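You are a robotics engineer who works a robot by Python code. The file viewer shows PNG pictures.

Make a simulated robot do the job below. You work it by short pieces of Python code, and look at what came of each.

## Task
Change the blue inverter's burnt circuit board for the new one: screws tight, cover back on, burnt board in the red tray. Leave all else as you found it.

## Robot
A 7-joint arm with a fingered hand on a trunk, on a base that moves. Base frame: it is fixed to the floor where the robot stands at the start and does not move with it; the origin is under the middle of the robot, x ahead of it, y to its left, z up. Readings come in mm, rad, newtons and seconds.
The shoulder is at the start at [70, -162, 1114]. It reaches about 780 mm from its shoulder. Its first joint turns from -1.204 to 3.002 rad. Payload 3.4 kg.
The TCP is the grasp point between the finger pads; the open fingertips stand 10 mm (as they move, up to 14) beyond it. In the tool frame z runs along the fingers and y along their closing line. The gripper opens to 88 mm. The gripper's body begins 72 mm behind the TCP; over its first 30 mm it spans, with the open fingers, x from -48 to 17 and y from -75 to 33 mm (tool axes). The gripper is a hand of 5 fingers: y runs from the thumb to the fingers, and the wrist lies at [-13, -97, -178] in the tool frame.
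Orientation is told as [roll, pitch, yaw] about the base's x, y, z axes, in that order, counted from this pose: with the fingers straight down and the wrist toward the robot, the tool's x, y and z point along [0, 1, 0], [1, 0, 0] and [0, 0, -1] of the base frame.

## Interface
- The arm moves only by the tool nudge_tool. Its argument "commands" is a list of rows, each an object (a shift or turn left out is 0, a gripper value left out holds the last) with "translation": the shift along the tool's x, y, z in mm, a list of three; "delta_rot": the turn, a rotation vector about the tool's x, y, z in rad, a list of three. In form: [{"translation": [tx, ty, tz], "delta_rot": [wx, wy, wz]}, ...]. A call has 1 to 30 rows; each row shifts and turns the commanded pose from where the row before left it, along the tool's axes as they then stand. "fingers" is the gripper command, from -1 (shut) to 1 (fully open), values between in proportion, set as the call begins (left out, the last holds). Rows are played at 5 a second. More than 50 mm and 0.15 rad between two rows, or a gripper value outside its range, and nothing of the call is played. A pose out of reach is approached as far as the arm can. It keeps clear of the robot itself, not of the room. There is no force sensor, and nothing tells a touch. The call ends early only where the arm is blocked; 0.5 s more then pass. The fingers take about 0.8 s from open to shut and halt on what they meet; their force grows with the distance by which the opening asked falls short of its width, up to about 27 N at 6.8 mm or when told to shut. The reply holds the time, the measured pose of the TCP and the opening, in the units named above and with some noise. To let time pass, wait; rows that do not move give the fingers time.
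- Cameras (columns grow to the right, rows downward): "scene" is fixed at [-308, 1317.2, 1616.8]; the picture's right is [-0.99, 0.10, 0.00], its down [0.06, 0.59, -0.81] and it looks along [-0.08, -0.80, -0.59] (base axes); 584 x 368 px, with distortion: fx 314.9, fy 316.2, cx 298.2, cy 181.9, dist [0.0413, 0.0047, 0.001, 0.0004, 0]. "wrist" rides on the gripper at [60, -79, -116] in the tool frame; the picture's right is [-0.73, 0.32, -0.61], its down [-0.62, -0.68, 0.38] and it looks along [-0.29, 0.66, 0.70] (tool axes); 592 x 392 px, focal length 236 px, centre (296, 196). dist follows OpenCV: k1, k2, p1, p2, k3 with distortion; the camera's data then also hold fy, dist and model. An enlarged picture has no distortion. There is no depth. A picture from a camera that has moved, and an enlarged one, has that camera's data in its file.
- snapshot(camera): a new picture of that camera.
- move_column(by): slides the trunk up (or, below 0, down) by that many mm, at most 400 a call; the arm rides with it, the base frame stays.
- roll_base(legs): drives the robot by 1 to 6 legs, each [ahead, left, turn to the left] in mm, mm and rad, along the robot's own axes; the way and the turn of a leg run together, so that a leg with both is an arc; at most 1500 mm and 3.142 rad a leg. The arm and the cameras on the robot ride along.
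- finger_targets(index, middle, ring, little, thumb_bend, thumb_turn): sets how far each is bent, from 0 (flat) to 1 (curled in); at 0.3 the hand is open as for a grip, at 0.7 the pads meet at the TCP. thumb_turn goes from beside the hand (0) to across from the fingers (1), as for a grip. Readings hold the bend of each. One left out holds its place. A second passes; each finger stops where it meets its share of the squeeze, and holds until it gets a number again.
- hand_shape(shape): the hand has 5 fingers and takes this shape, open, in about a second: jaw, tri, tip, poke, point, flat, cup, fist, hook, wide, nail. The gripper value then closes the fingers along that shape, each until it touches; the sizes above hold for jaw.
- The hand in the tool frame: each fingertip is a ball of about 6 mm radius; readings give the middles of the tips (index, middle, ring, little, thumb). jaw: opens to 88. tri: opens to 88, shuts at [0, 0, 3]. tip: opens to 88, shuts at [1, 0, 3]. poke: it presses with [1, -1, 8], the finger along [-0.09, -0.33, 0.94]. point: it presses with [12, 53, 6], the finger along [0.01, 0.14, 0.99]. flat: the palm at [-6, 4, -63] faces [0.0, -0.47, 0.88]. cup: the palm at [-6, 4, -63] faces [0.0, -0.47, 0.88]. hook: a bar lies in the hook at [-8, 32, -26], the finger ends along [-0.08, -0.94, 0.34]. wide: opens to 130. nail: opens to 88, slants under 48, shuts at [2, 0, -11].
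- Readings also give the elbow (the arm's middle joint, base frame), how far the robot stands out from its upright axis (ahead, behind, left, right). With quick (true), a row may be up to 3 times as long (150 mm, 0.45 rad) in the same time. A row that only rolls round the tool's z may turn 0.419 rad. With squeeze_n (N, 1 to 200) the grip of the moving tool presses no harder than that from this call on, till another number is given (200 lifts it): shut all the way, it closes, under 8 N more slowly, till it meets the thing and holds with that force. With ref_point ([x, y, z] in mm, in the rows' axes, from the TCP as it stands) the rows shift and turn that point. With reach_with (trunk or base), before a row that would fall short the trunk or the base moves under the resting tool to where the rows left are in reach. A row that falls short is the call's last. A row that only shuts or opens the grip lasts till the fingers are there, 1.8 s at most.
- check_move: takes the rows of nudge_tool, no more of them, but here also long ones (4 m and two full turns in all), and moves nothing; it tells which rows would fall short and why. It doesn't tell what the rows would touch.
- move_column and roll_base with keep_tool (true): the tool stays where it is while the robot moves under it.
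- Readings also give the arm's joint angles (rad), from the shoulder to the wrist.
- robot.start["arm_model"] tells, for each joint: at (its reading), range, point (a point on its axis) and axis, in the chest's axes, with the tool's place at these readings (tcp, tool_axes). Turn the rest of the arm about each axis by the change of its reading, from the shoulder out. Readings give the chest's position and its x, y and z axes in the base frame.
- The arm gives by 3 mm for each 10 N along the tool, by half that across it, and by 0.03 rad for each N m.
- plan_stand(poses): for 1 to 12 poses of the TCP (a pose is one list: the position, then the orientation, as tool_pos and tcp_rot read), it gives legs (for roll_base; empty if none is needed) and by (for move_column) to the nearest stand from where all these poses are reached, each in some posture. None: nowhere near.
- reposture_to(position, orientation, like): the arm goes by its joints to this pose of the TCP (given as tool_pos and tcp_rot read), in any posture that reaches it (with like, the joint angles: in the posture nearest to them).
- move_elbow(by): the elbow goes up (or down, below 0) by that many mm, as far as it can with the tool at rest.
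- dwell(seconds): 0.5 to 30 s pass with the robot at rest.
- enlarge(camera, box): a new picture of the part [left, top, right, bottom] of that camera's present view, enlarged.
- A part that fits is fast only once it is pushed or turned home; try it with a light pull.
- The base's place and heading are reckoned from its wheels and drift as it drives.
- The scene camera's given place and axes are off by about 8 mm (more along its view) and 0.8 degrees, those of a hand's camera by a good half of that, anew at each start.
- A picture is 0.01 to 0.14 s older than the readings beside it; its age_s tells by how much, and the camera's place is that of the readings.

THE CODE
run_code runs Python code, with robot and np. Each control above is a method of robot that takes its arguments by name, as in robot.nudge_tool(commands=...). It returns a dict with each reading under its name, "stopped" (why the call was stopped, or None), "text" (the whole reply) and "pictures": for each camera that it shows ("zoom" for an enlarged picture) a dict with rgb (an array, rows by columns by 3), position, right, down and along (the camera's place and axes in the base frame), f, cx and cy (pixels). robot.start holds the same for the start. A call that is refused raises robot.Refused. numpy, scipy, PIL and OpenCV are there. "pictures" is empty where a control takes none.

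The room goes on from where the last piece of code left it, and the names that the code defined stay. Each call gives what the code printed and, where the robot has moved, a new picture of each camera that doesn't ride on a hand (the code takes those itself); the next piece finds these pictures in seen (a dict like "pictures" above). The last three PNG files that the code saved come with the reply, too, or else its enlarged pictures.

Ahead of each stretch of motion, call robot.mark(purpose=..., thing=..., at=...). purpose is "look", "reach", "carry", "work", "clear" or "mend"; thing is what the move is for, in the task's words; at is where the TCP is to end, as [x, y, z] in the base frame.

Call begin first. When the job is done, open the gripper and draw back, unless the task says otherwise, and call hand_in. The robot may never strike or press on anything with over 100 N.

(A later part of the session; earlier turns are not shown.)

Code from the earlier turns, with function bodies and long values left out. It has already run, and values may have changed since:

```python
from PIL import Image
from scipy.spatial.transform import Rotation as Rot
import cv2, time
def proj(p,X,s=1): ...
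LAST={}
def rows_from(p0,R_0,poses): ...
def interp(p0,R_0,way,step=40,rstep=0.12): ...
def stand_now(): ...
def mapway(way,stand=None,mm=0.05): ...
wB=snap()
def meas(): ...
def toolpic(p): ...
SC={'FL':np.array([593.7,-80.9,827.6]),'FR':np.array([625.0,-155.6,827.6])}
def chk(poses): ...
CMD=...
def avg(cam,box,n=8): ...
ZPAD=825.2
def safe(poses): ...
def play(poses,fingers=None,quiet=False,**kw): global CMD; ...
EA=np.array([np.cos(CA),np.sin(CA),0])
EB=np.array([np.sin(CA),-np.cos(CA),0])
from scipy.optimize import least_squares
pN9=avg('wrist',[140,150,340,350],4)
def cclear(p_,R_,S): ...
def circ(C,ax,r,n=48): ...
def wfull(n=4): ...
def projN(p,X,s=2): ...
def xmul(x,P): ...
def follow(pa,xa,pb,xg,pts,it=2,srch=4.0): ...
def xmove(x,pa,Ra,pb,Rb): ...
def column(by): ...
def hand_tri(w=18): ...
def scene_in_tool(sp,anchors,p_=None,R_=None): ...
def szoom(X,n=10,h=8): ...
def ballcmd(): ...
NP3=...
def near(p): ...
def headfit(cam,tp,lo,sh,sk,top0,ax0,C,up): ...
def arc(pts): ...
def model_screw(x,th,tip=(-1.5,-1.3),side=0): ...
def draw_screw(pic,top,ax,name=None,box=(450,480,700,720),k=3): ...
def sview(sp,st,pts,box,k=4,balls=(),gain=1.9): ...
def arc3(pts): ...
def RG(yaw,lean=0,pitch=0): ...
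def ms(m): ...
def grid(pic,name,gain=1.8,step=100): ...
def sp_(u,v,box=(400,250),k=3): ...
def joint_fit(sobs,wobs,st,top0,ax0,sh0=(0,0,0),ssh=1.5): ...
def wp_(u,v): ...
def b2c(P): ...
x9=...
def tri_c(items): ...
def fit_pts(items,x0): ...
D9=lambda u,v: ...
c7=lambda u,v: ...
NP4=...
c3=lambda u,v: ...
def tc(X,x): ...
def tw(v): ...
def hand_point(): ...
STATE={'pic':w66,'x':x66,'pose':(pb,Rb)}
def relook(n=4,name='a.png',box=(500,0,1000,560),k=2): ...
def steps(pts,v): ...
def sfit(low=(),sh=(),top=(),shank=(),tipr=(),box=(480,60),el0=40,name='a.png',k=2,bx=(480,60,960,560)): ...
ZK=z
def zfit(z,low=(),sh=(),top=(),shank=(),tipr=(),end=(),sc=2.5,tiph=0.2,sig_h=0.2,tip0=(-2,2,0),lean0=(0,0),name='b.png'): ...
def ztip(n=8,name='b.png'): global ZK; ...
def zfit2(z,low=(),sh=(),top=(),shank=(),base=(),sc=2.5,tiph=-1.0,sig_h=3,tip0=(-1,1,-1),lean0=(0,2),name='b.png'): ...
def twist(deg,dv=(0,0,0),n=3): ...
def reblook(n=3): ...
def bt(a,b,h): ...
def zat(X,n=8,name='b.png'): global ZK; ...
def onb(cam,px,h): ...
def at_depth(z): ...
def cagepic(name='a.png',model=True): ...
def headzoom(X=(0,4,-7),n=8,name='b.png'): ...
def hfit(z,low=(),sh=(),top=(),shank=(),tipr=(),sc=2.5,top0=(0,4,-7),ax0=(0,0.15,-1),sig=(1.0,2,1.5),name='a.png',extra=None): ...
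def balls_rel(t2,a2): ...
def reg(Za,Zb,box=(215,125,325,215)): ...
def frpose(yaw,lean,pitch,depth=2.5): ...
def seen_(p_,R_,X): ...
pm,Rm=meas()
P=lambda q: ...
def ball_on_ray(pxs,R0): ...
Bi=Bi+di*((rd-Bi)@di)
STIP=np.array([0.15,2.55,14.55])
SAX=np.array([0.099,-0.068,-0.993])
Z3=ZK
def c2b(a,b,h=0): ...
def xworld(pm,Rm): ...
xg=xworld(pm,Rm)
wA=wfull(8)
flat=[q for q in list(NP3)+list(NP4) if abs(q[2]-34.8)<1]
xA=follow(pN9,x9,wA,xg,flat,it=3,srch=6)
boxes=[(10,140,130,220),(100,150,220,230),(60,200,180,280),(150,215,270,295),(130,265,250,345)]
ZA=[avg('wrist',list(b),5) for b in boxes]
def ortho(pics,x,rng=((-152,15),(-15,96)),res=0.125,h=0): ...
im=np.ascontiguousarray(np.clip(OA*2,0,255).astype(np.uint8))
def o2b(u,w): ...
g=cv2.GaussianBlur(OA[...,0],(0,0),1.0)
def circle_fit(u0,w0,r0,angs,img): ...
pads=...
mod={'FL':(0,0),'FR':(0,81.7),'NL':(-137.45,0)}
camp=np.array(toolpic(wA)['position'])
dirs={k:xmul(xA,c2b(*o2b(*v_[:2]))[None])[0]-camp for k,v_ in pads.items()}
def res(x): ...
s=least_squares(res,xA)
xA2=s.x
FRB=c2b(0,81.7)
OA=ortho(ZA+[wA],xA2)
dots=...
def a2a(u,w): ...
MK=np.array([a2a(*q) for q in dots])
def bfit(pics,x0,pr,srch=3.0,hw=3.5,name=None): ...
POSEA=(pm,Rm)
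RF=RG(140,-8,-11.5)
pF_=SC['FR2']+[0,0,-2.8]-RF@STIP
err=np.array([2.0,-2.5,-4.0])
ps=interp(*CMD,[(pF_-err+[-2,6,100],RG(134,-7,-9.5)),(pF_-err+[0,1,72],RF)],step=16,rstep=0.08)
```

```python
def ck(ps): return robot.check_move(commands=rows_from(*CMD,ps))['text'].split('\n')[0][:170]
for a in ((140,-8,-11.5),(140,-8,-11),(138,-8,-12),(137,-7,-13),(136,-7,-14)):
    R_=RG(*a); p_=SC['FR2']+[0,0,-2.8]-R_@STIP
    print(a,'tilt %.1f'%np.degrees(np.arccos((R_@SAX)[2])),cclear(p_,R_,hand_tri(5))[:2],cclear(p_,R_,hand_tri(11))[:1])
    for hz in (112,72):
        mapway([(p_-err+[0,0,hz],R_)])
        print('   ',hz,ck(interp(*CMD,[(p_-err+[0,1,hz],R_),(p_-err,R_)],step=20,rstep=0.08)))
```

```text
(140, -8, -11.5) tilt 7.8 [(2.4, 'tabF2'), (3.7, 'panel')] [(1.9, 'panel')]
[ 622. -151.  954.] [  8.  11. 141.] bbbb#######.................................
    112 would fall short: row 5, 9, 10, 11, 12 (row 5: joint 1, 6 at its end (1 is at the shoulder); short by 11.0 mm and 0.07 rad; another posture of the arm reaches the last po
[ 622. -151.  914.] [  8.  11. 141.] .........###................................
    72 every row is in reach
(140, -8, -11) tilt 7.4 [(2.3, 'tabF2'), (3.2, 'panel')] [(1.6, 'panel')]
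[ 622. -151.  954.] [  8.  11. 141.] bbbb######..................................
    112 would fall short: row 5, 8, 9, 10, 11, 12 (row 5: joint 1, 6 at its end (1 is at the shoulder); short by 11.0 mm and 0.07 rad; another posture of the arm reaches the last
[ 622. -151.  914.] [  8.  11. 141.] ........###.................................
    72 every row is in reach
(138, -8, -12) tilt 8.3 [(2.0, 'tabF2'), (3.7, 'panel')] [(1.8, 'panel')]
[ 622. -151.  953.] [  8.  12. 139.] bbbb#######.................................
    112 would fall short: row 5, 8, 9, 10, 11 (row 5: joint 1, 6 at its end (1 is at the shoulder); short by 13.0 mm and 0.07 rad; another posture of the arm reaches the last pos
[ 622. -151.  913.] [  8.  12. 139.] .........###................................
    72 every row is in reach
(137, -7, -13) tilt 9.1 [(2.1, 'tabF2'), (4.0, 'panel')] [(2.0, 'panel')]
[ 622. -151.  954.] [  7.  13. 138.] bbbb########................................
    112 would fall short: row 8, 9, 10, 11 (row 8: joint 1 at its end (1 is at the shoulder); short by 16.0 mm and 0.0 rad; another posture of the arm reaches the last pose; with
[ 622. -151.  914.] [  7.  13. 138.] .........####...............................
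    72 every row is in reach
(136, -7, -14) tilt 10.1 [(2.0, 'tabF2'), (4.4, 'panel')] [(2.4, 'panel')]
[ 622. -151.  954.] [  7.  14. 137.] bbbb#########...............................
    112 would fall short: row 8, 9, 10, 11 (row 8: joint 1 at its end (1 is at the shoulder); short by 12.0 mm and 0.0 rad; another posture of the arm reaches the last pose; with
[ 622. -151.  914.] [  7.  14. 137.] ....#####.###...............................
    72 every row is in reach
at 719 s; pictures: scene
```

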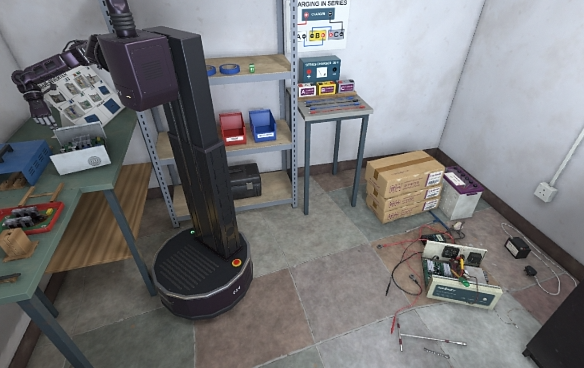

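```python
ps=interp(*CMD,[(pF_-err+[-1,3,72],RF)],step=20,rstep=0.08)
print(len(ps),[cclear(p_+err,R_,hand_tri(5))[0] for p_,R_ in ps]); safe(ps+interp(*ps[-1],[(pF_-err,RF)],step=20)); play(ps)
print(LAST['fingertips'],LAST['width'])
def frlook(name='a.png',n=3):
    global xB,POSEB,wB
    pm,Rm=meas(); wB=wfull(3); pr=xmove(xA2,*POSEA,pm,Rm); tp=toolpic(wB); pics=[wB]
    for a,b in ((-130,20),(-70,25),(-12,20),(-12,55)):
        c=proj(tp,xmul(pr,c2b(a,b)[None])[0],1); u0=int(np.clip(c[0]-54,0,592-108)); w0=int(np.clip(c[1]-36,0,392-72)); pics.append(avg('wrist',[u0,w0,u0+108,w0+72],n))
    xB=bfit(pics,pr,pr,srch=4,name=name); POSEB=(pm,Rm)
    T=tc(STIP,xB)-[0,81.7,0]; print('tip vs hole (a,b,h)',T,'hole world',pm+Rm@xmul(xB,FRB[None])[0]); return T
T=frlook(); STATE['pic']=wB; headzoom((0,3,-1)); print(reg(Z3,ZK,(215,145,325,200)))
```

```text
6 [(59.4, 'sheet'), (60.1, 'sheet'), (48.9, 'panel'), (37.5, 'panel'), (26.2, 'panel'), (15.0, 'panel')]
t 720.7 pos [623.3, -149.1, 911.8] err [ 1.99 -1.13 -1.7 ] [ 0.24 -0.56  0.87] w 6.2 q [-0.23, 1.459, -0.354, 1.019, -1.079, 1.401, 0.826] h 1283.2
[[6.7, 7.7, 3.0], [-6.8, 8.5, 3.0], [-21.2, -6.5, -49.4], [-31.0, -6.9, -53.9], [-0.4, -7.7, 1.9]] 6.2
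n 25 rms 0.02 mm [41.48 74.88 41.02] [-13.32  -4.32  27.75] d rot [ 0.04  0.13 -0.01]
tip vs hole (a,b,h) [ 2.39 -3.82 69.98] hole world [ 621.56 -155.57  827.21]
(0.78, array([ 0.24, -0.4 ], dtype=float32))
at 721 s; pictures: scene, a.png, b.png
```

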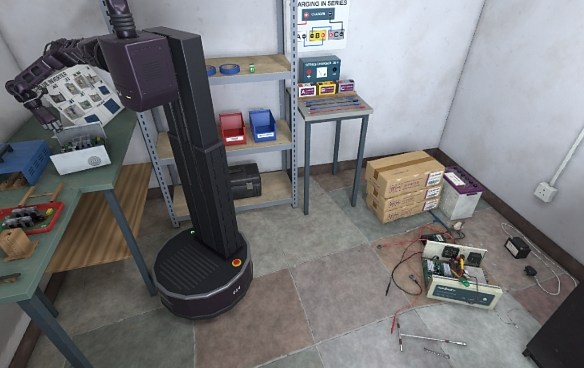

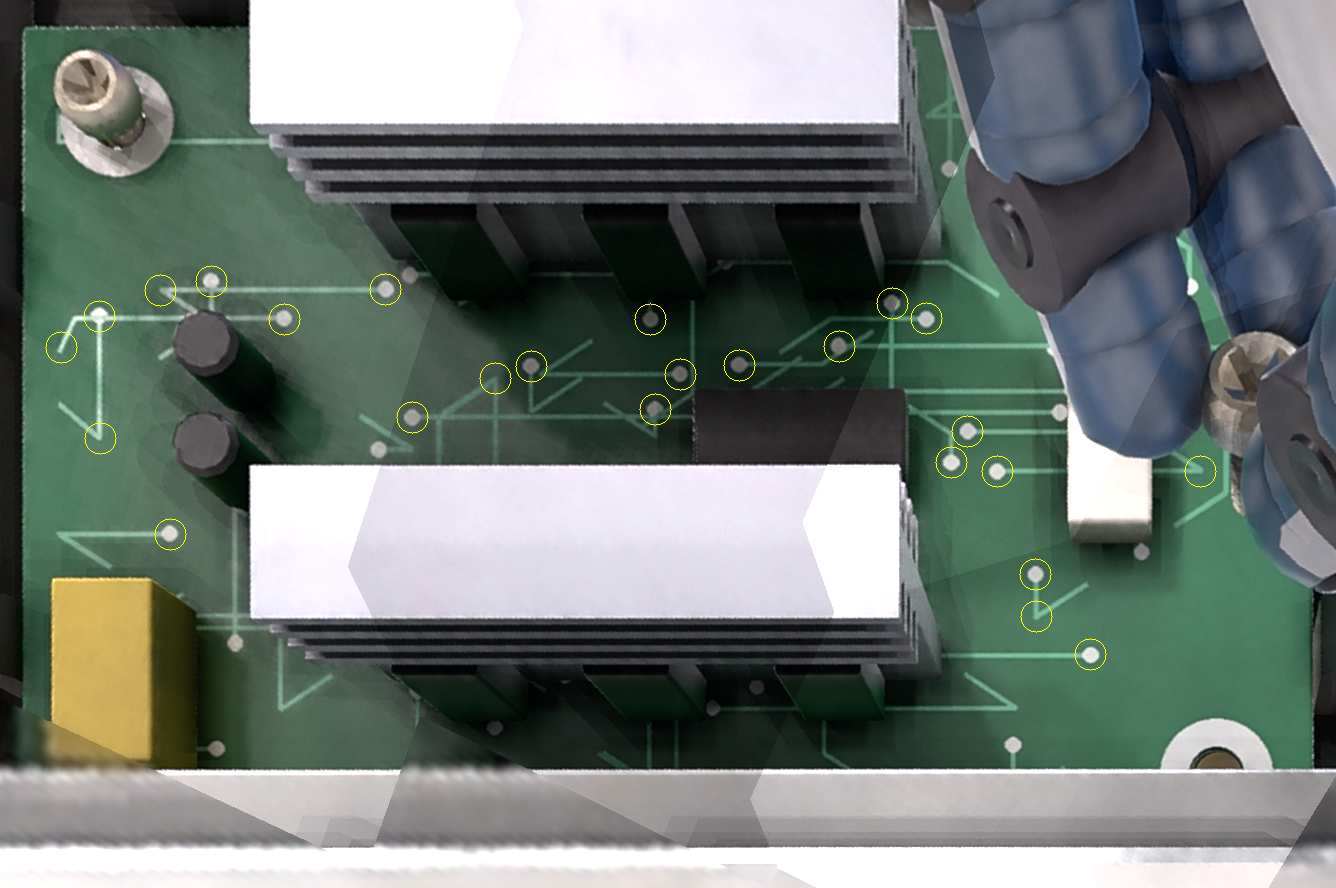

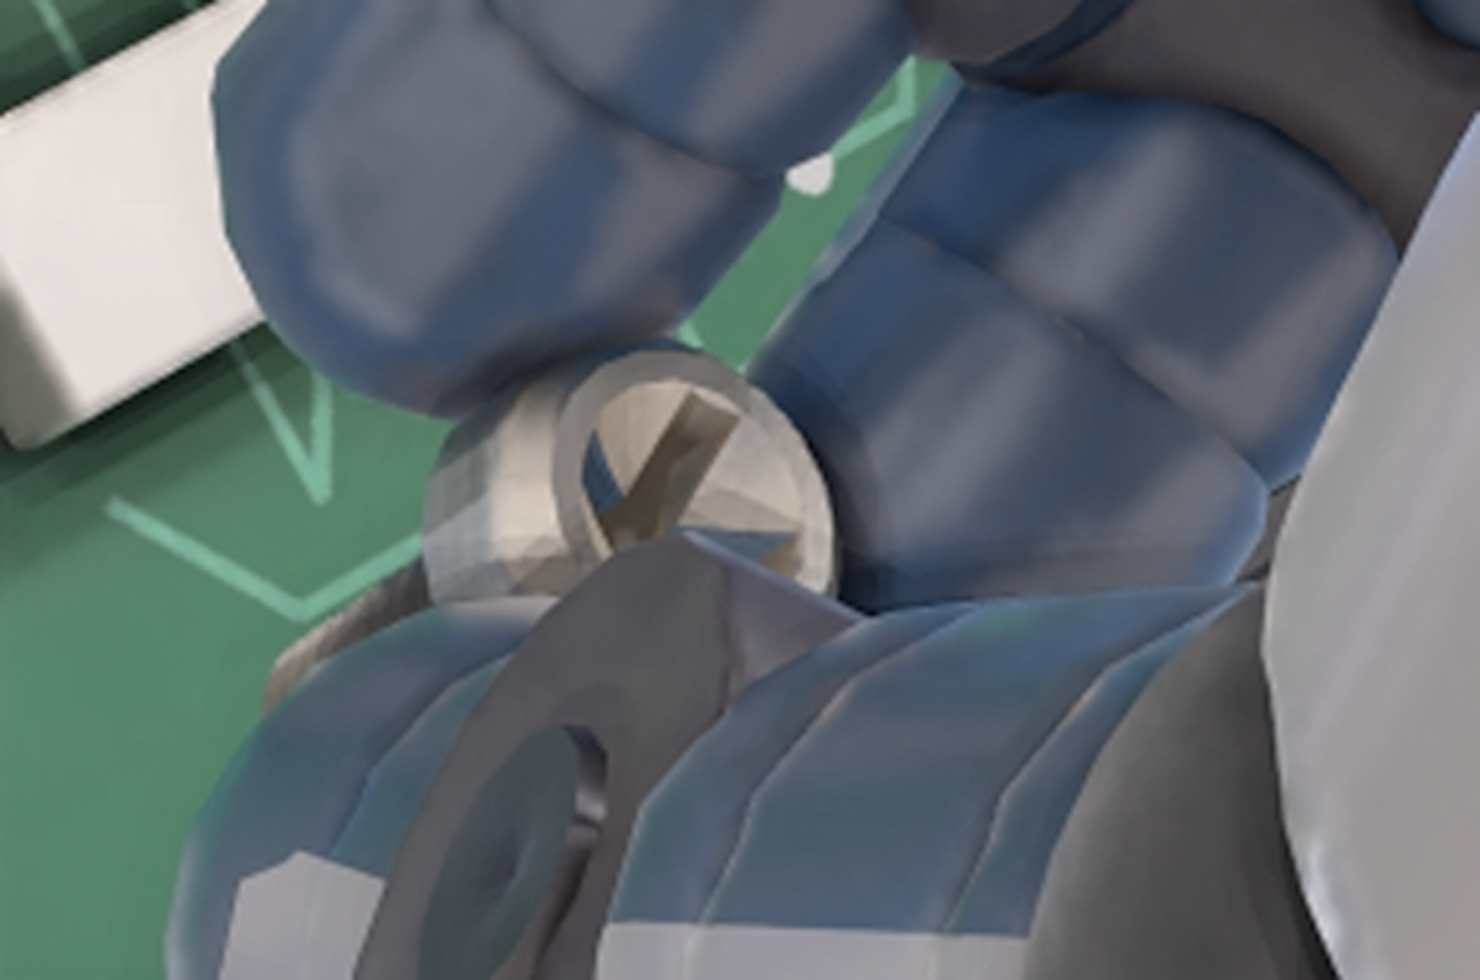

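```python
OB=dict(low=[(455,430),(432,470),(422,520),(426,575)],sh=[(520,400),(575,358),(650,338),(497,460),(492,520),(500,570)],top=[(660,350),(605,366),(568,405),(554,460),(560,520),(575,555),(720,362),(775,402),(815,460),(833,520),(832,580)],shank=[(310,632),(360,598),(410,568)],tipr=[(266,690),(278,660)])
pm,Rm=meas(); sp=szoom(pm+Rm@np.array([0,2,4]),12,8)
st_=scene_in_tool(sp,[],pm,Rm); c=proj(st_,Bi,2); print(c)
ims=[]
t2,a2=hfit(ZK,**OB,top0=(2,1,-1.3),ax0=(0.1,0,-1),sig=(9,9,0.03),name='b.png'); print(balls_rel(t2,a2))
pts=np.vstack([circ(t2-a2*3.9,a2,4.52,24),circ(t2,a2,3.56,24),circ(t2-a2*15.1,a2,2.45,16),circ(t2-a2*15.78,a2,1.85,16)])
bx=(int(c[0])-170,int(c[1])-80,int(c[0])+90,int(c[1])+130); print(bx)
Image.fromarray(sview(sp,st_,pts,bx,5,[(Bi,5.65)],1.7)).save('a.png')
```

```text
[670.46 349.54]
top [ 1.51  2.12 -1.3 ] axis [ 0.09  0.   -1.  ] tip [ 0.02  2.11 14.41] res [-0.2 -0.8 -1.  -1.2  1.2  2.6  1.3  0.5 -0.6 -1.6 -0.8 -0.7 -0.7 -0.1 -0.1  0.4 -1.  -0.6 -0.5 -0.7 -1.4 -0.  -0.1 -0.7 -0.7 -0.6 -0.1  0.1 -0.1 -0.   0. ]
tilt x 5.4 y 0.0
[(-1.4, 0.0), (-0.9, -1.2), (-1.9, 0.4)]
(500, 269, 760, 479)
at 721 s; pictures: b.png, a.png
```

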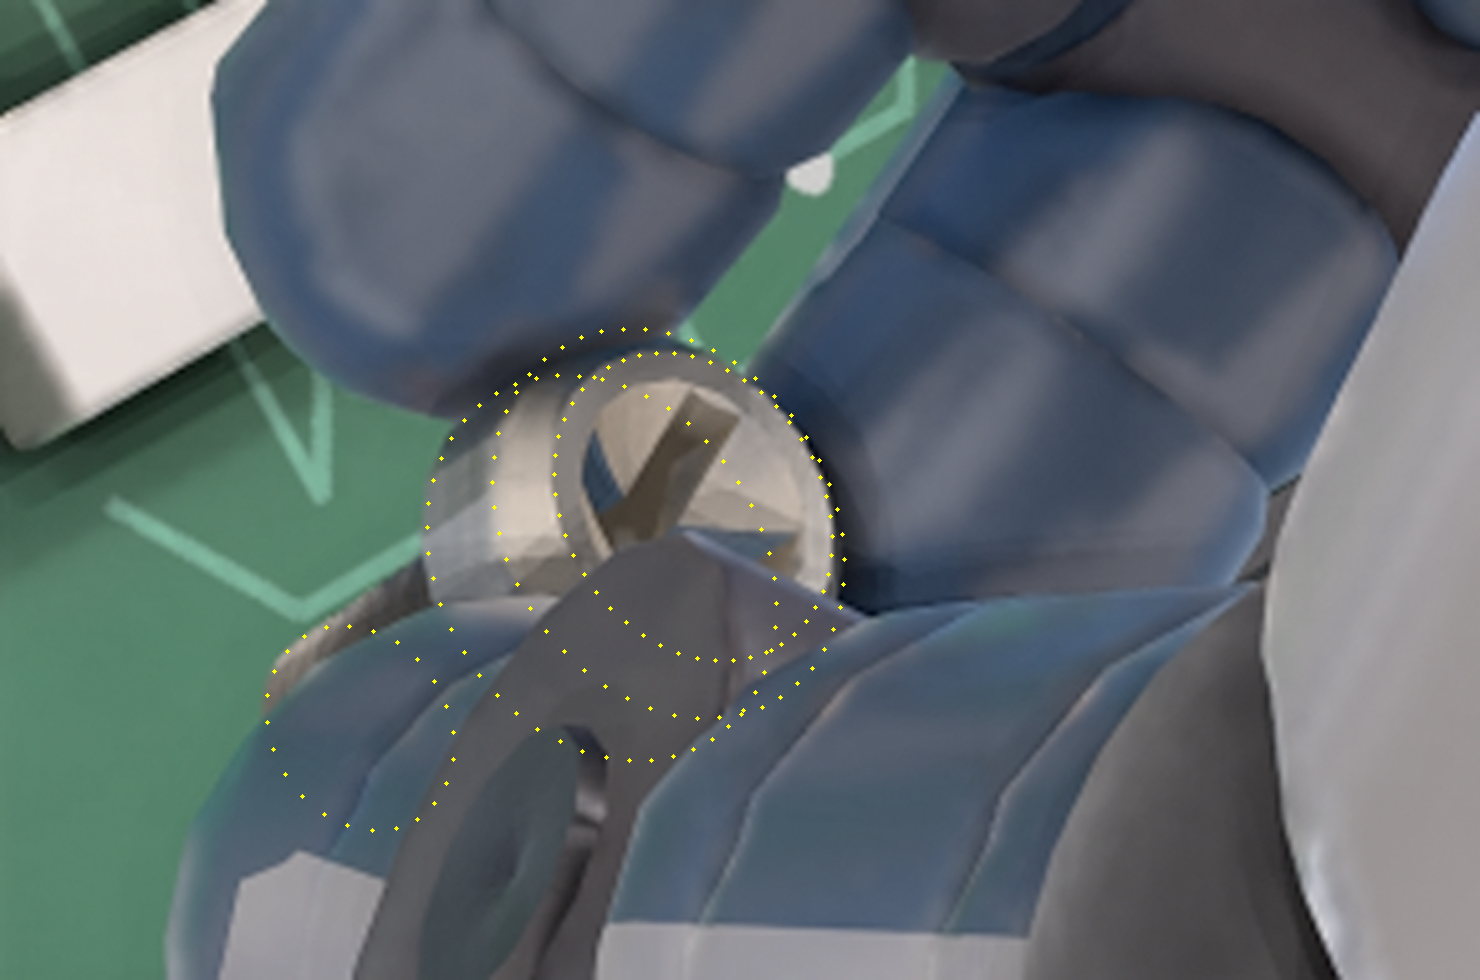

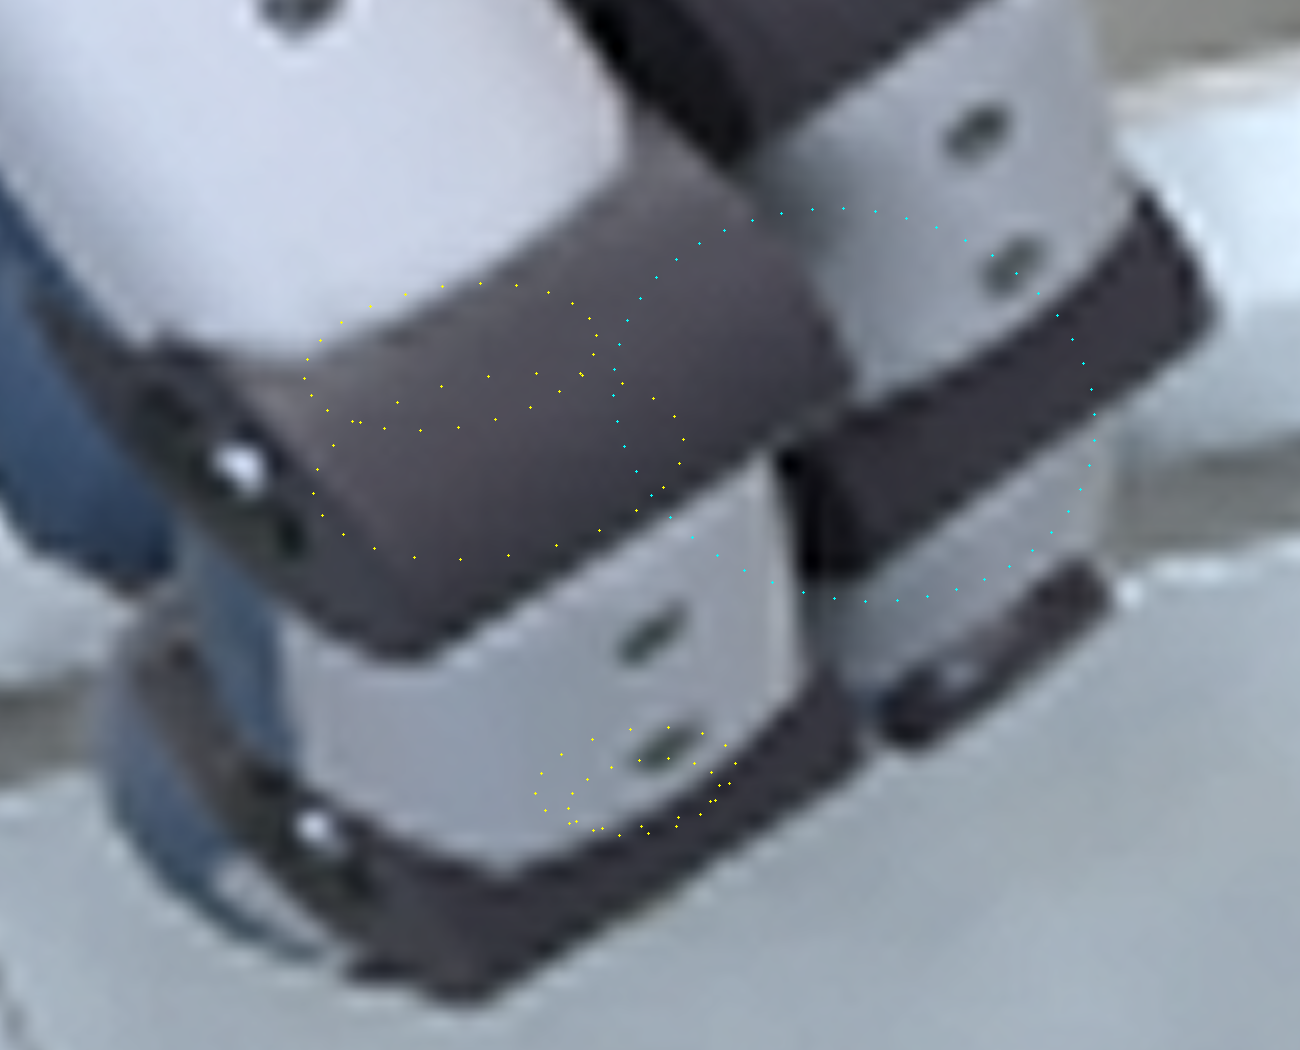

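```python
STIP=np.array([0.05,2.15,14.4]); SAX=np.array([0.094,0.0,-0.996]); Z4=ZK
def cw(v): return np.r_[EA[:2],0]*v[0]+np.r_[EB[:2],0]*v[1]+np.array([0,0,v[2]])
T=tc(STIP,xB)-[0,81.7,0]; print(T)
d=cw(np.array([0,-0.6,29.5])-T); C0=CMD[0].copy()
ps=[(C0+d*np.array([f2,f2,f_]),RF) for f_,f2 in ((0.15,0.3),(0.4,0.65),(0.65,0.9),(0.87,1),(1,1))]
safe(ps); play(ps); print(LAST['fingertips'],LAST['width'])
T=frlook(); STATE['pic']=wB; headzoom((0,3,-1)); print(reg(Z4,ZK,(225,145,330,210)))
```

```text
[ 2.66 -3.56 70.19]
t 722.0 pos [623.1, -150.7, 870.6] err [ 3.11  1.03 -2.21] [ 0.19 -0.44  0.91] w 4.5 q [0.03, 1.321, -0.553, 0.853, -1.185, 1.417, 0.761] h 1287.2
[[6.7, 7.7, 3.0], [-6.8, 8.5, 3.0], [-21.2, -6.5, -49.4], [-31.0, -6.9, -53.9], [-0.4, -7.7, 1.9]] 4.5
n 22 rms 0.03 mm [43.96 68.03  1.08] [-13.3   -4.49  27.8 ] d rot [ 0.04  0.08 -0.01]
tip vs hole (a,b,h) [ 0.98 -1.06 29.51] hole world [ 621.99 -154.13  826.69]
(0.88, array([-0.22,  0.09], dtype=float32))
at 722 s; pictures: scene, a.png, b.png
```

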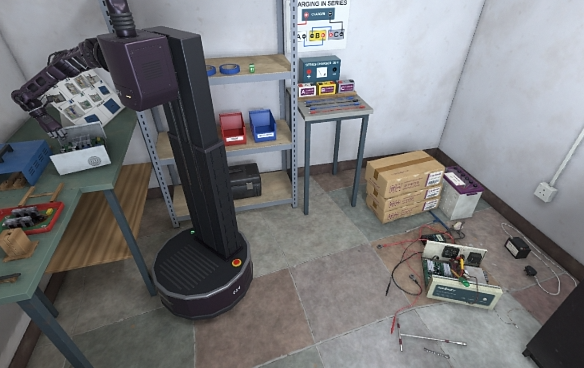

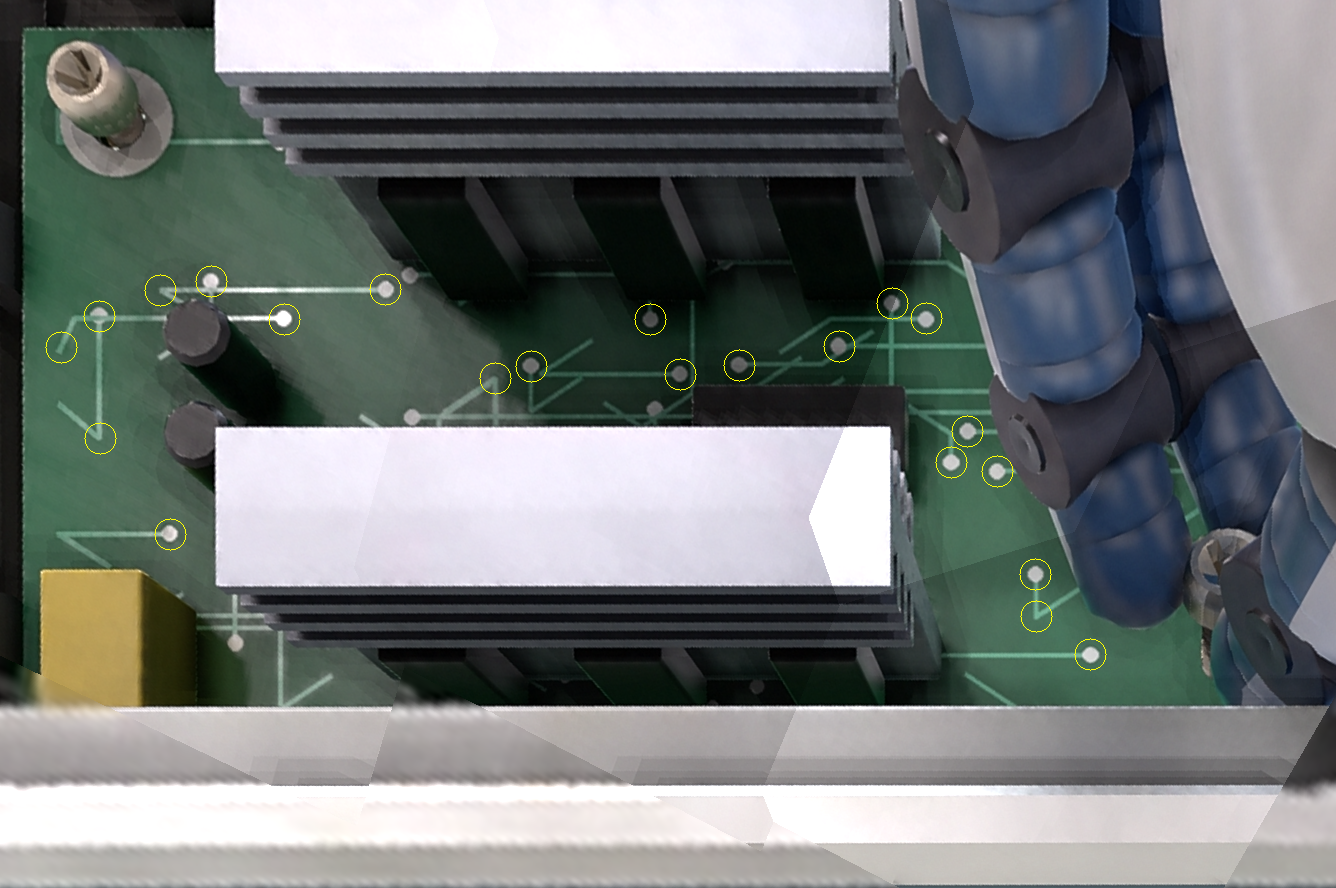

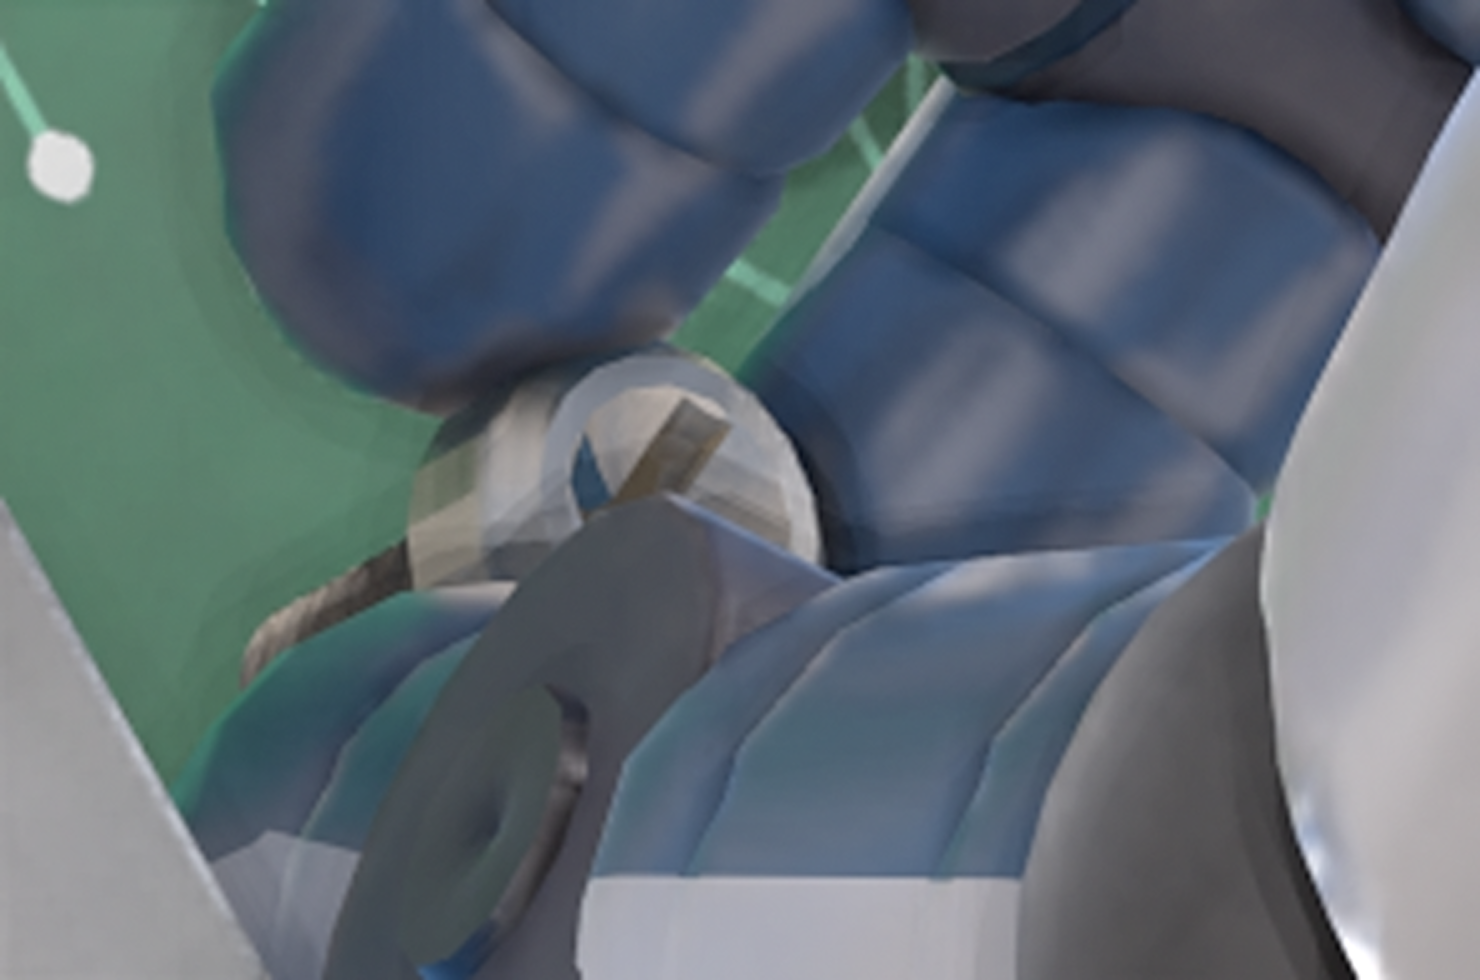

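```python
STIP=np.array([0.35,2.15,14.55])
T=tc(STIP,xB)-[0,81.7,0]; print(T)
d=cw(np.array([0,0,16.5])-T); C0=CMD[0].copy()
ps=[(C0+d*np.array([f2,f2,f_]),RF) for f_,f2 in ((0.3,0.5),(0.7,1),(1,1))]
safe(ps); play(ps); print(LAST['fingertips'],LAST['width'])
T=frlook(); STATE['pic']=wB; headzoom((0,3,-1),n=4); print(reg(Z4,ZK,(225,145,330,200)))
```

```text
[ 0.71 -0.89 29.41]
t 723.0 pos [623.9, -153.0, 855.5] err [ 4.22 -0.18 -4.4 ] [ 0.23 -0.48  0.86] w 4.5 q [0.122, 1.283, -0.653, 0.778, -1.183, 1.41, 0.719] h 1284.6
[[6.7, 7.7, 3.0], [-6.8, 8.5, 3.0], [-21.2, -6.5, -49.4], [-31.0, -6.9, -53.9], [-0.4, -7.7, 1.9]] 4.5
n 18 rms 0.04 mm [ 45.25  66.37 -13.41] [-13.21  -4.4   27.87] d rot [0.11 0.12 0.11]
tip vs hole (a,b,h) [ 0.85  0.45 14.83] hole world [ 622.16 -155.24  826.16]
(0.84, array([-0.23,  0.11], dtype=float32))
at 723 s; pictures: scene, a.png, b.png
```

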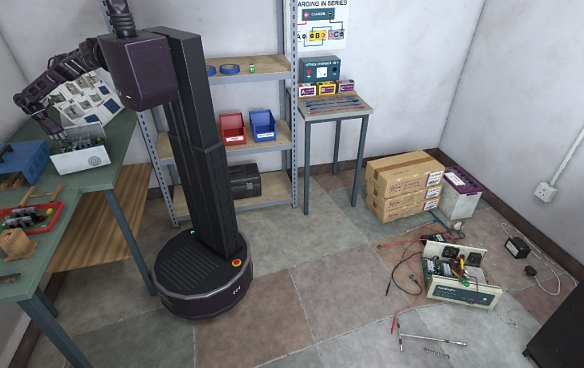

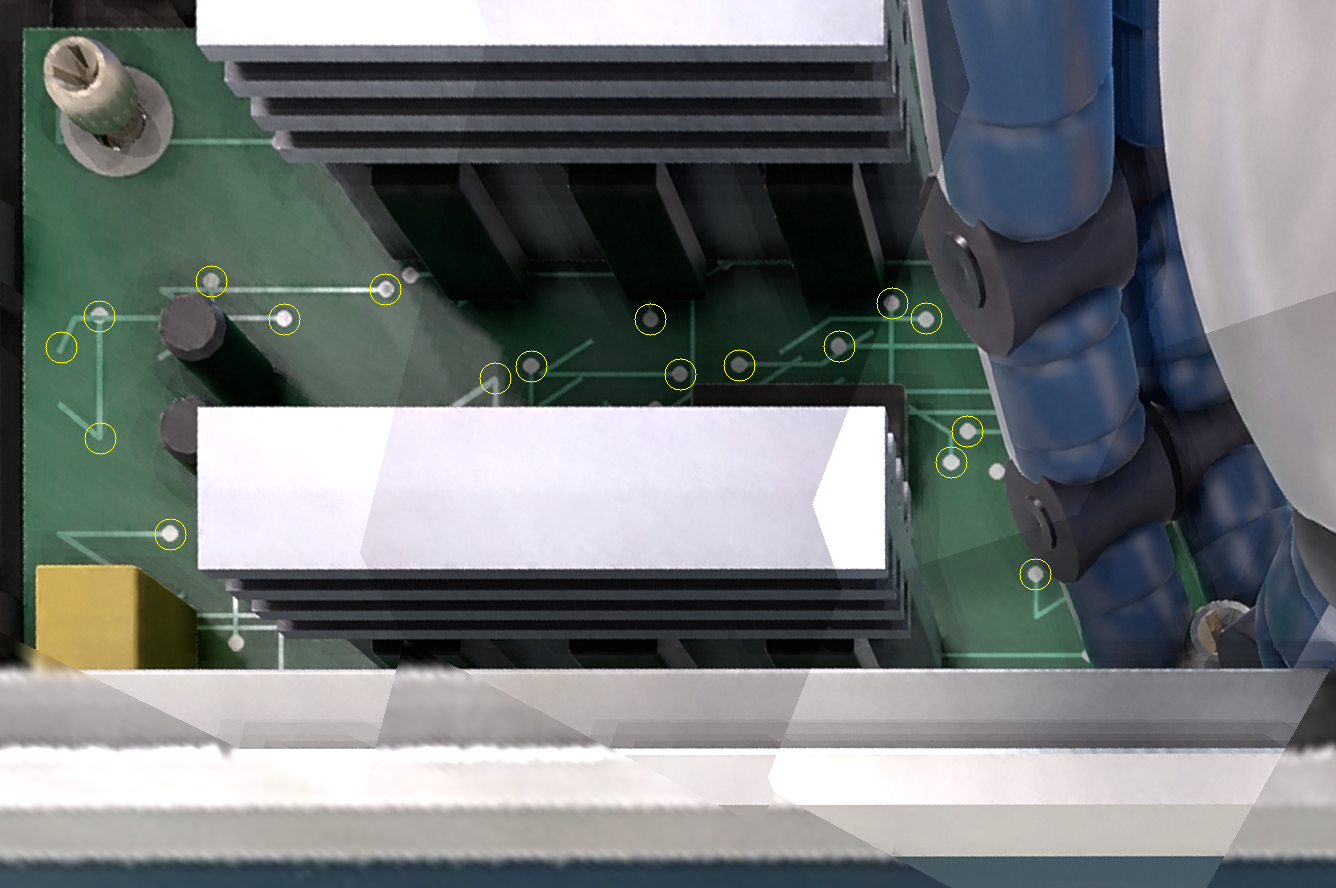

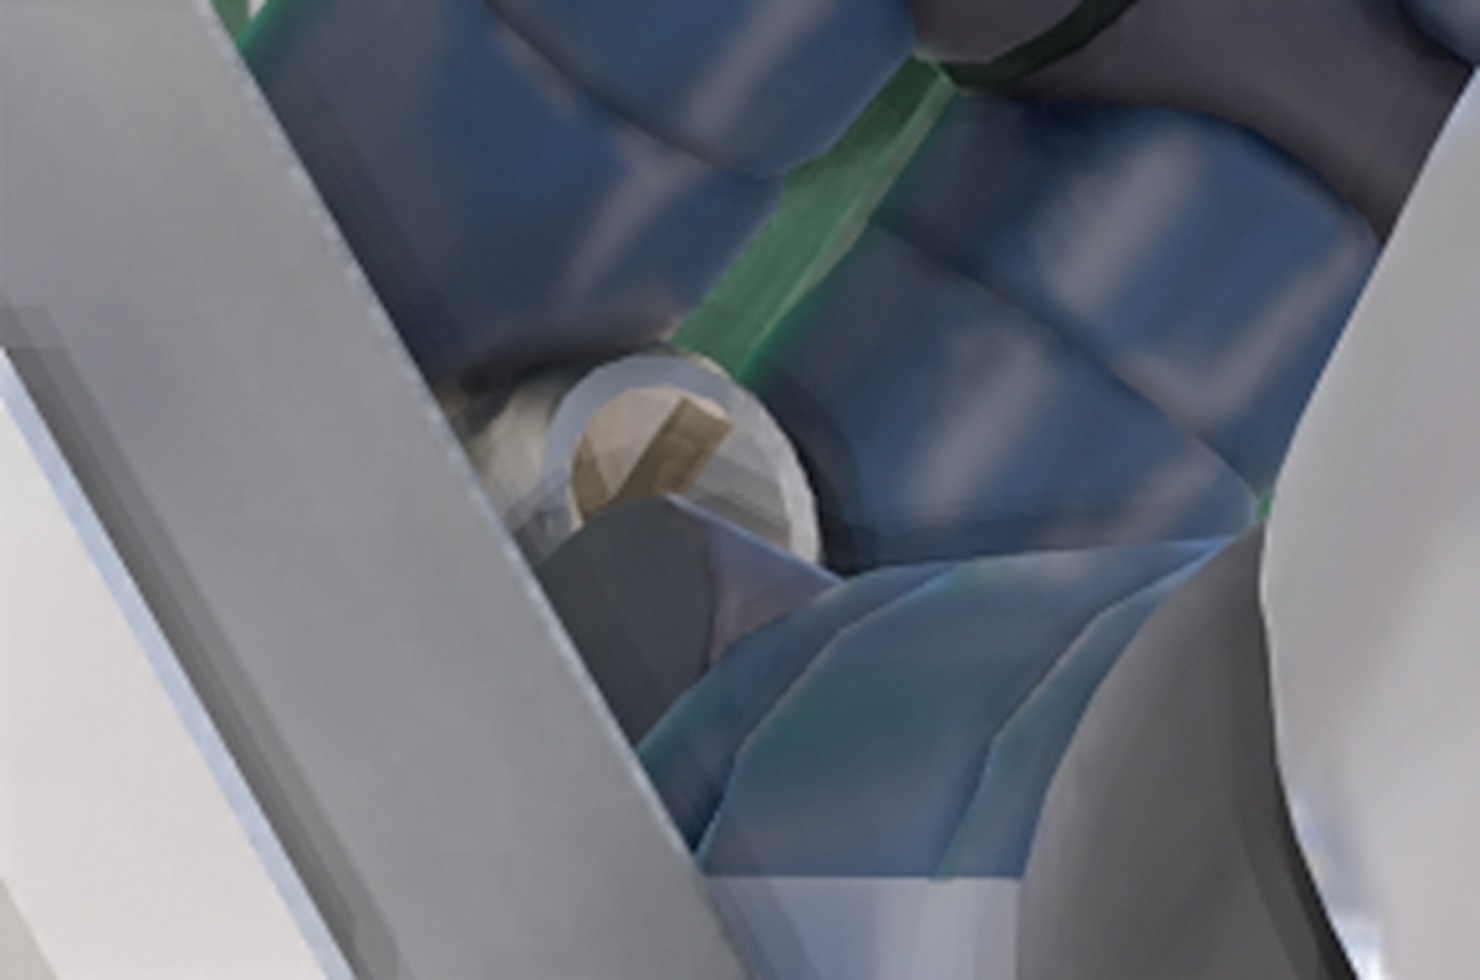

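```python
STIP=np.array([0.55,2.15,14.65])
column(-12); print(LAST['fingertips'],LAST['width'])
T=frlook(); STATE['pic']=wB; headzoom((0,3,-1),n=4)
```

```text
col t 723.8 [ 623.3 -151.8  844. ] err [ 3.62  1.02 -3.9 ] [0.131, 1.286, -0.677, 0.782, -1.173, 1.4, 0.721] 1275.0 None
[[6.7, 7.7, 3.0], [-6.8, 8.5, 3.0], [-21.2, -6.5, -49.4], [-31.0, -6.9, -53.9], [0.2, -6.5, 1.9]] 4.1
n 14 rms 0.05 mm [ 47.27  62.83 -24.53] [-13.54  -4.42  27.86] d rot [0.04 0.15 0.01]
tip vs hole (a,b,h) [ 0.62 -0.58  3.29] hole world [ 622.08 -155.1   826.14]
at 724 s; pictures: scene, a.png, b.png
```

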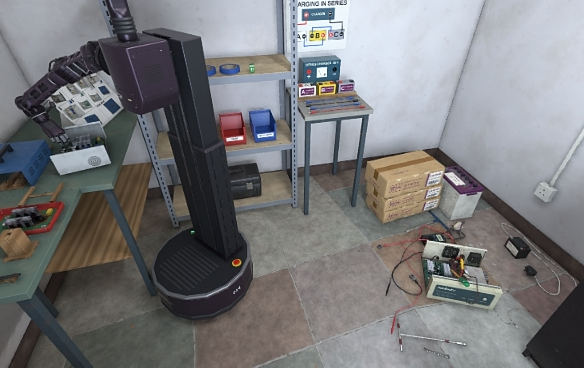

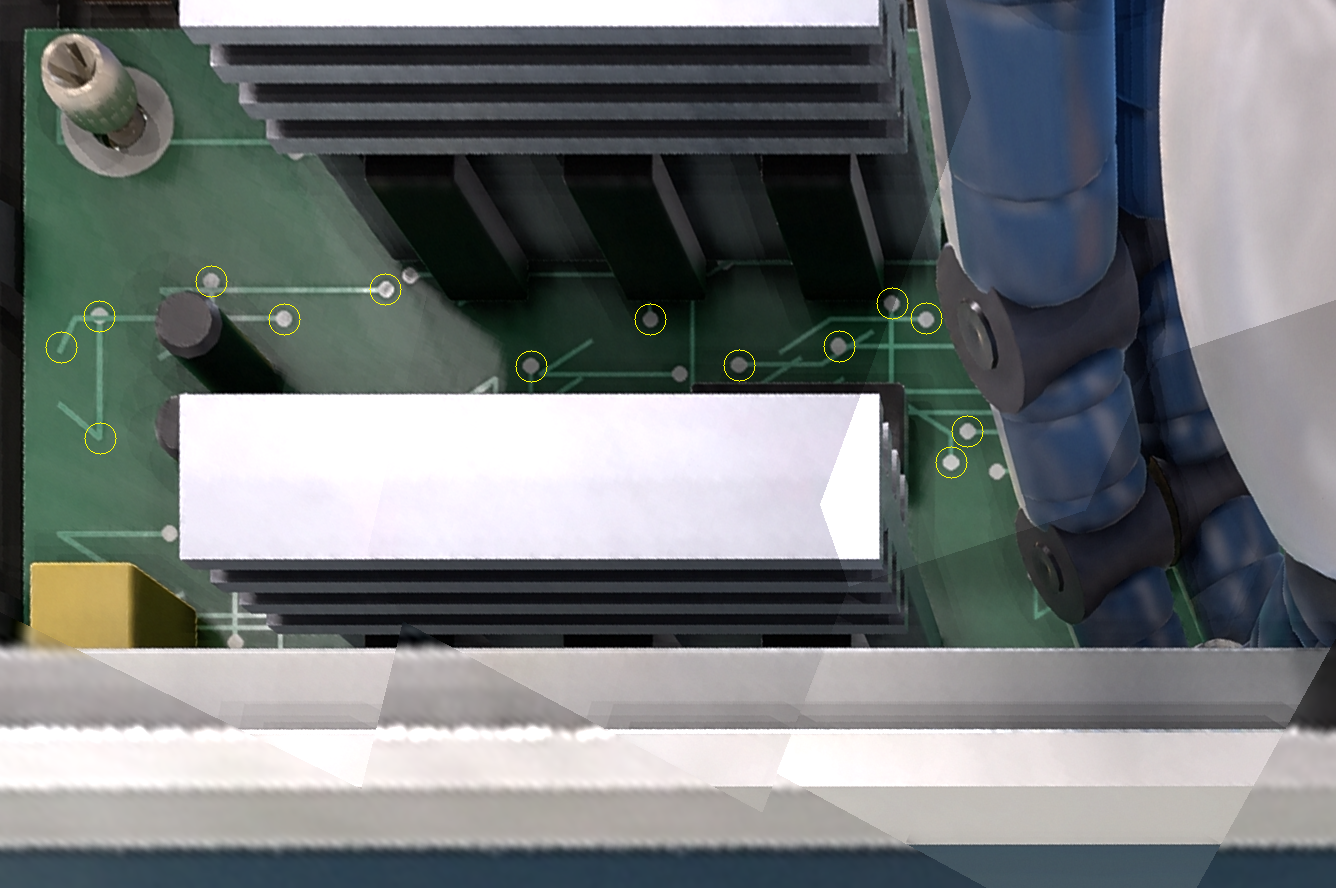

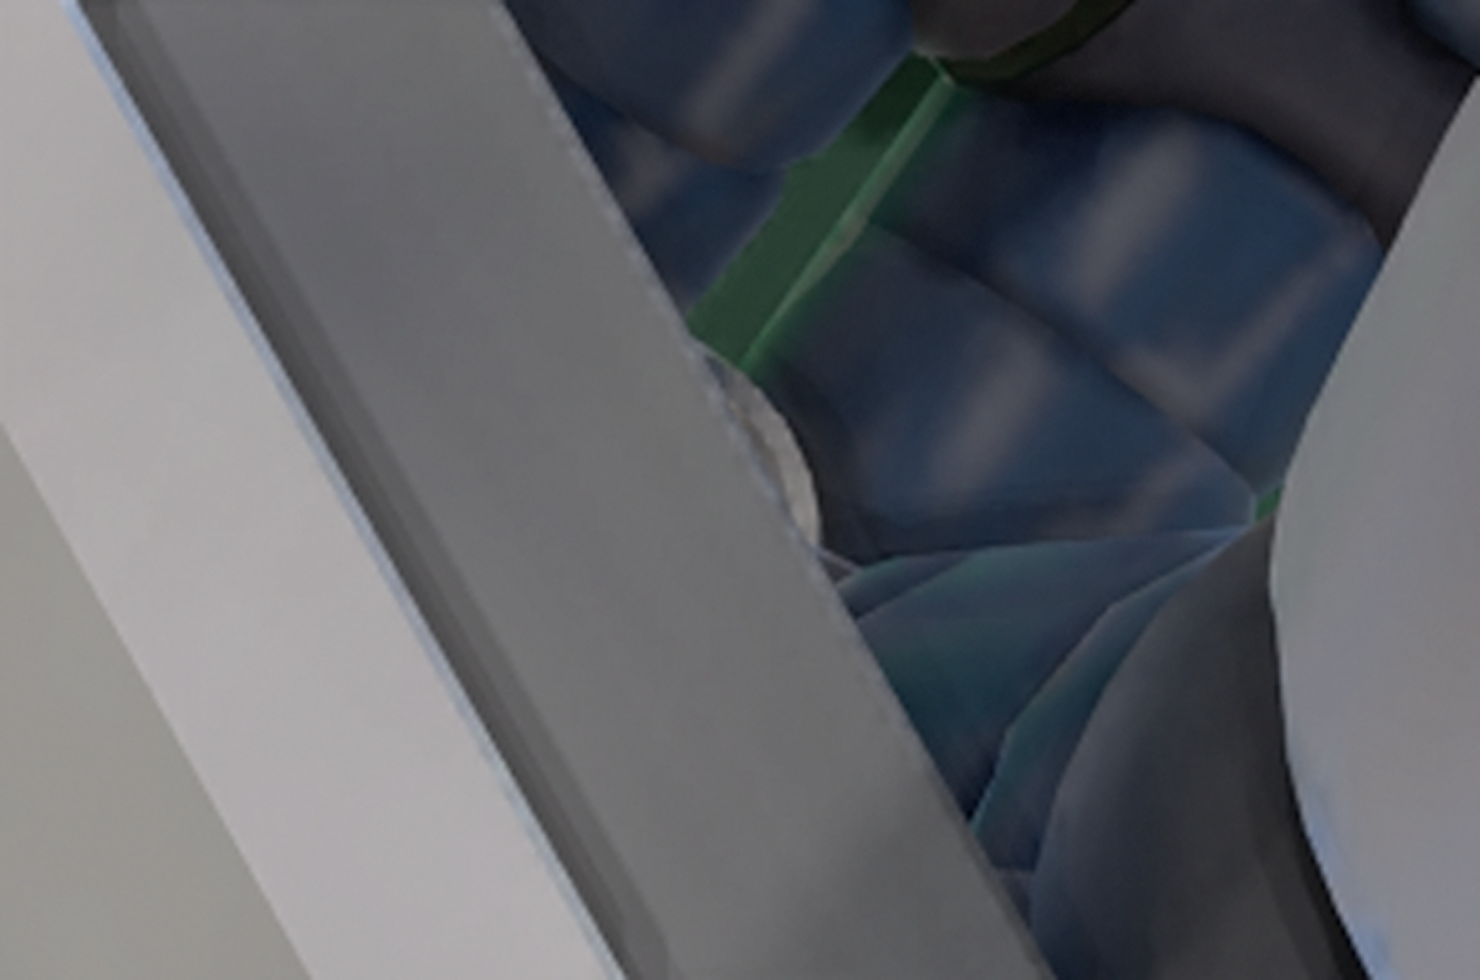

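```python
d=cw(np.array([0.1,0.25,1.8])-T); C0=CMD[0].copy()
play([(C0+d*f_,RF) for f_ in (0.5,1)]); print(LAST['fingertips'],LAST['width'])
T=frlook(name=None); STATE['pic']=wB; headzoom((0,3,-1),n=4)
```

```text
t 724.3 pos [623.5, -153.0, 842.6] err [ 3.98  0.79 -3.81] [ 0.   -0.58  0.95] w 4.1 q [0.138, 1.279, -0.679, 0.77, -1.178, 1.403, 0.716] h 1275.1
[[6.7, 7.7, 3.0], [-6.8, 8.5, 3.0], [-21.2, -6.5, -49.4], [-31.0, -6.9, -53.9], [0.2, -6.5, 1.9]] 4.1
n 12 rms 0.04 mm [ 47.18  62.48 -26.04] [-13.54  -4.45  27.93] d rot [0.04 0.11 0.09]
tip vs hole (a,b,h) [ 0.38 -0.56  1.72] hole world [ 622.5  -156.18  826.3 ]
at 724 s; pictures: scene, b.png
```

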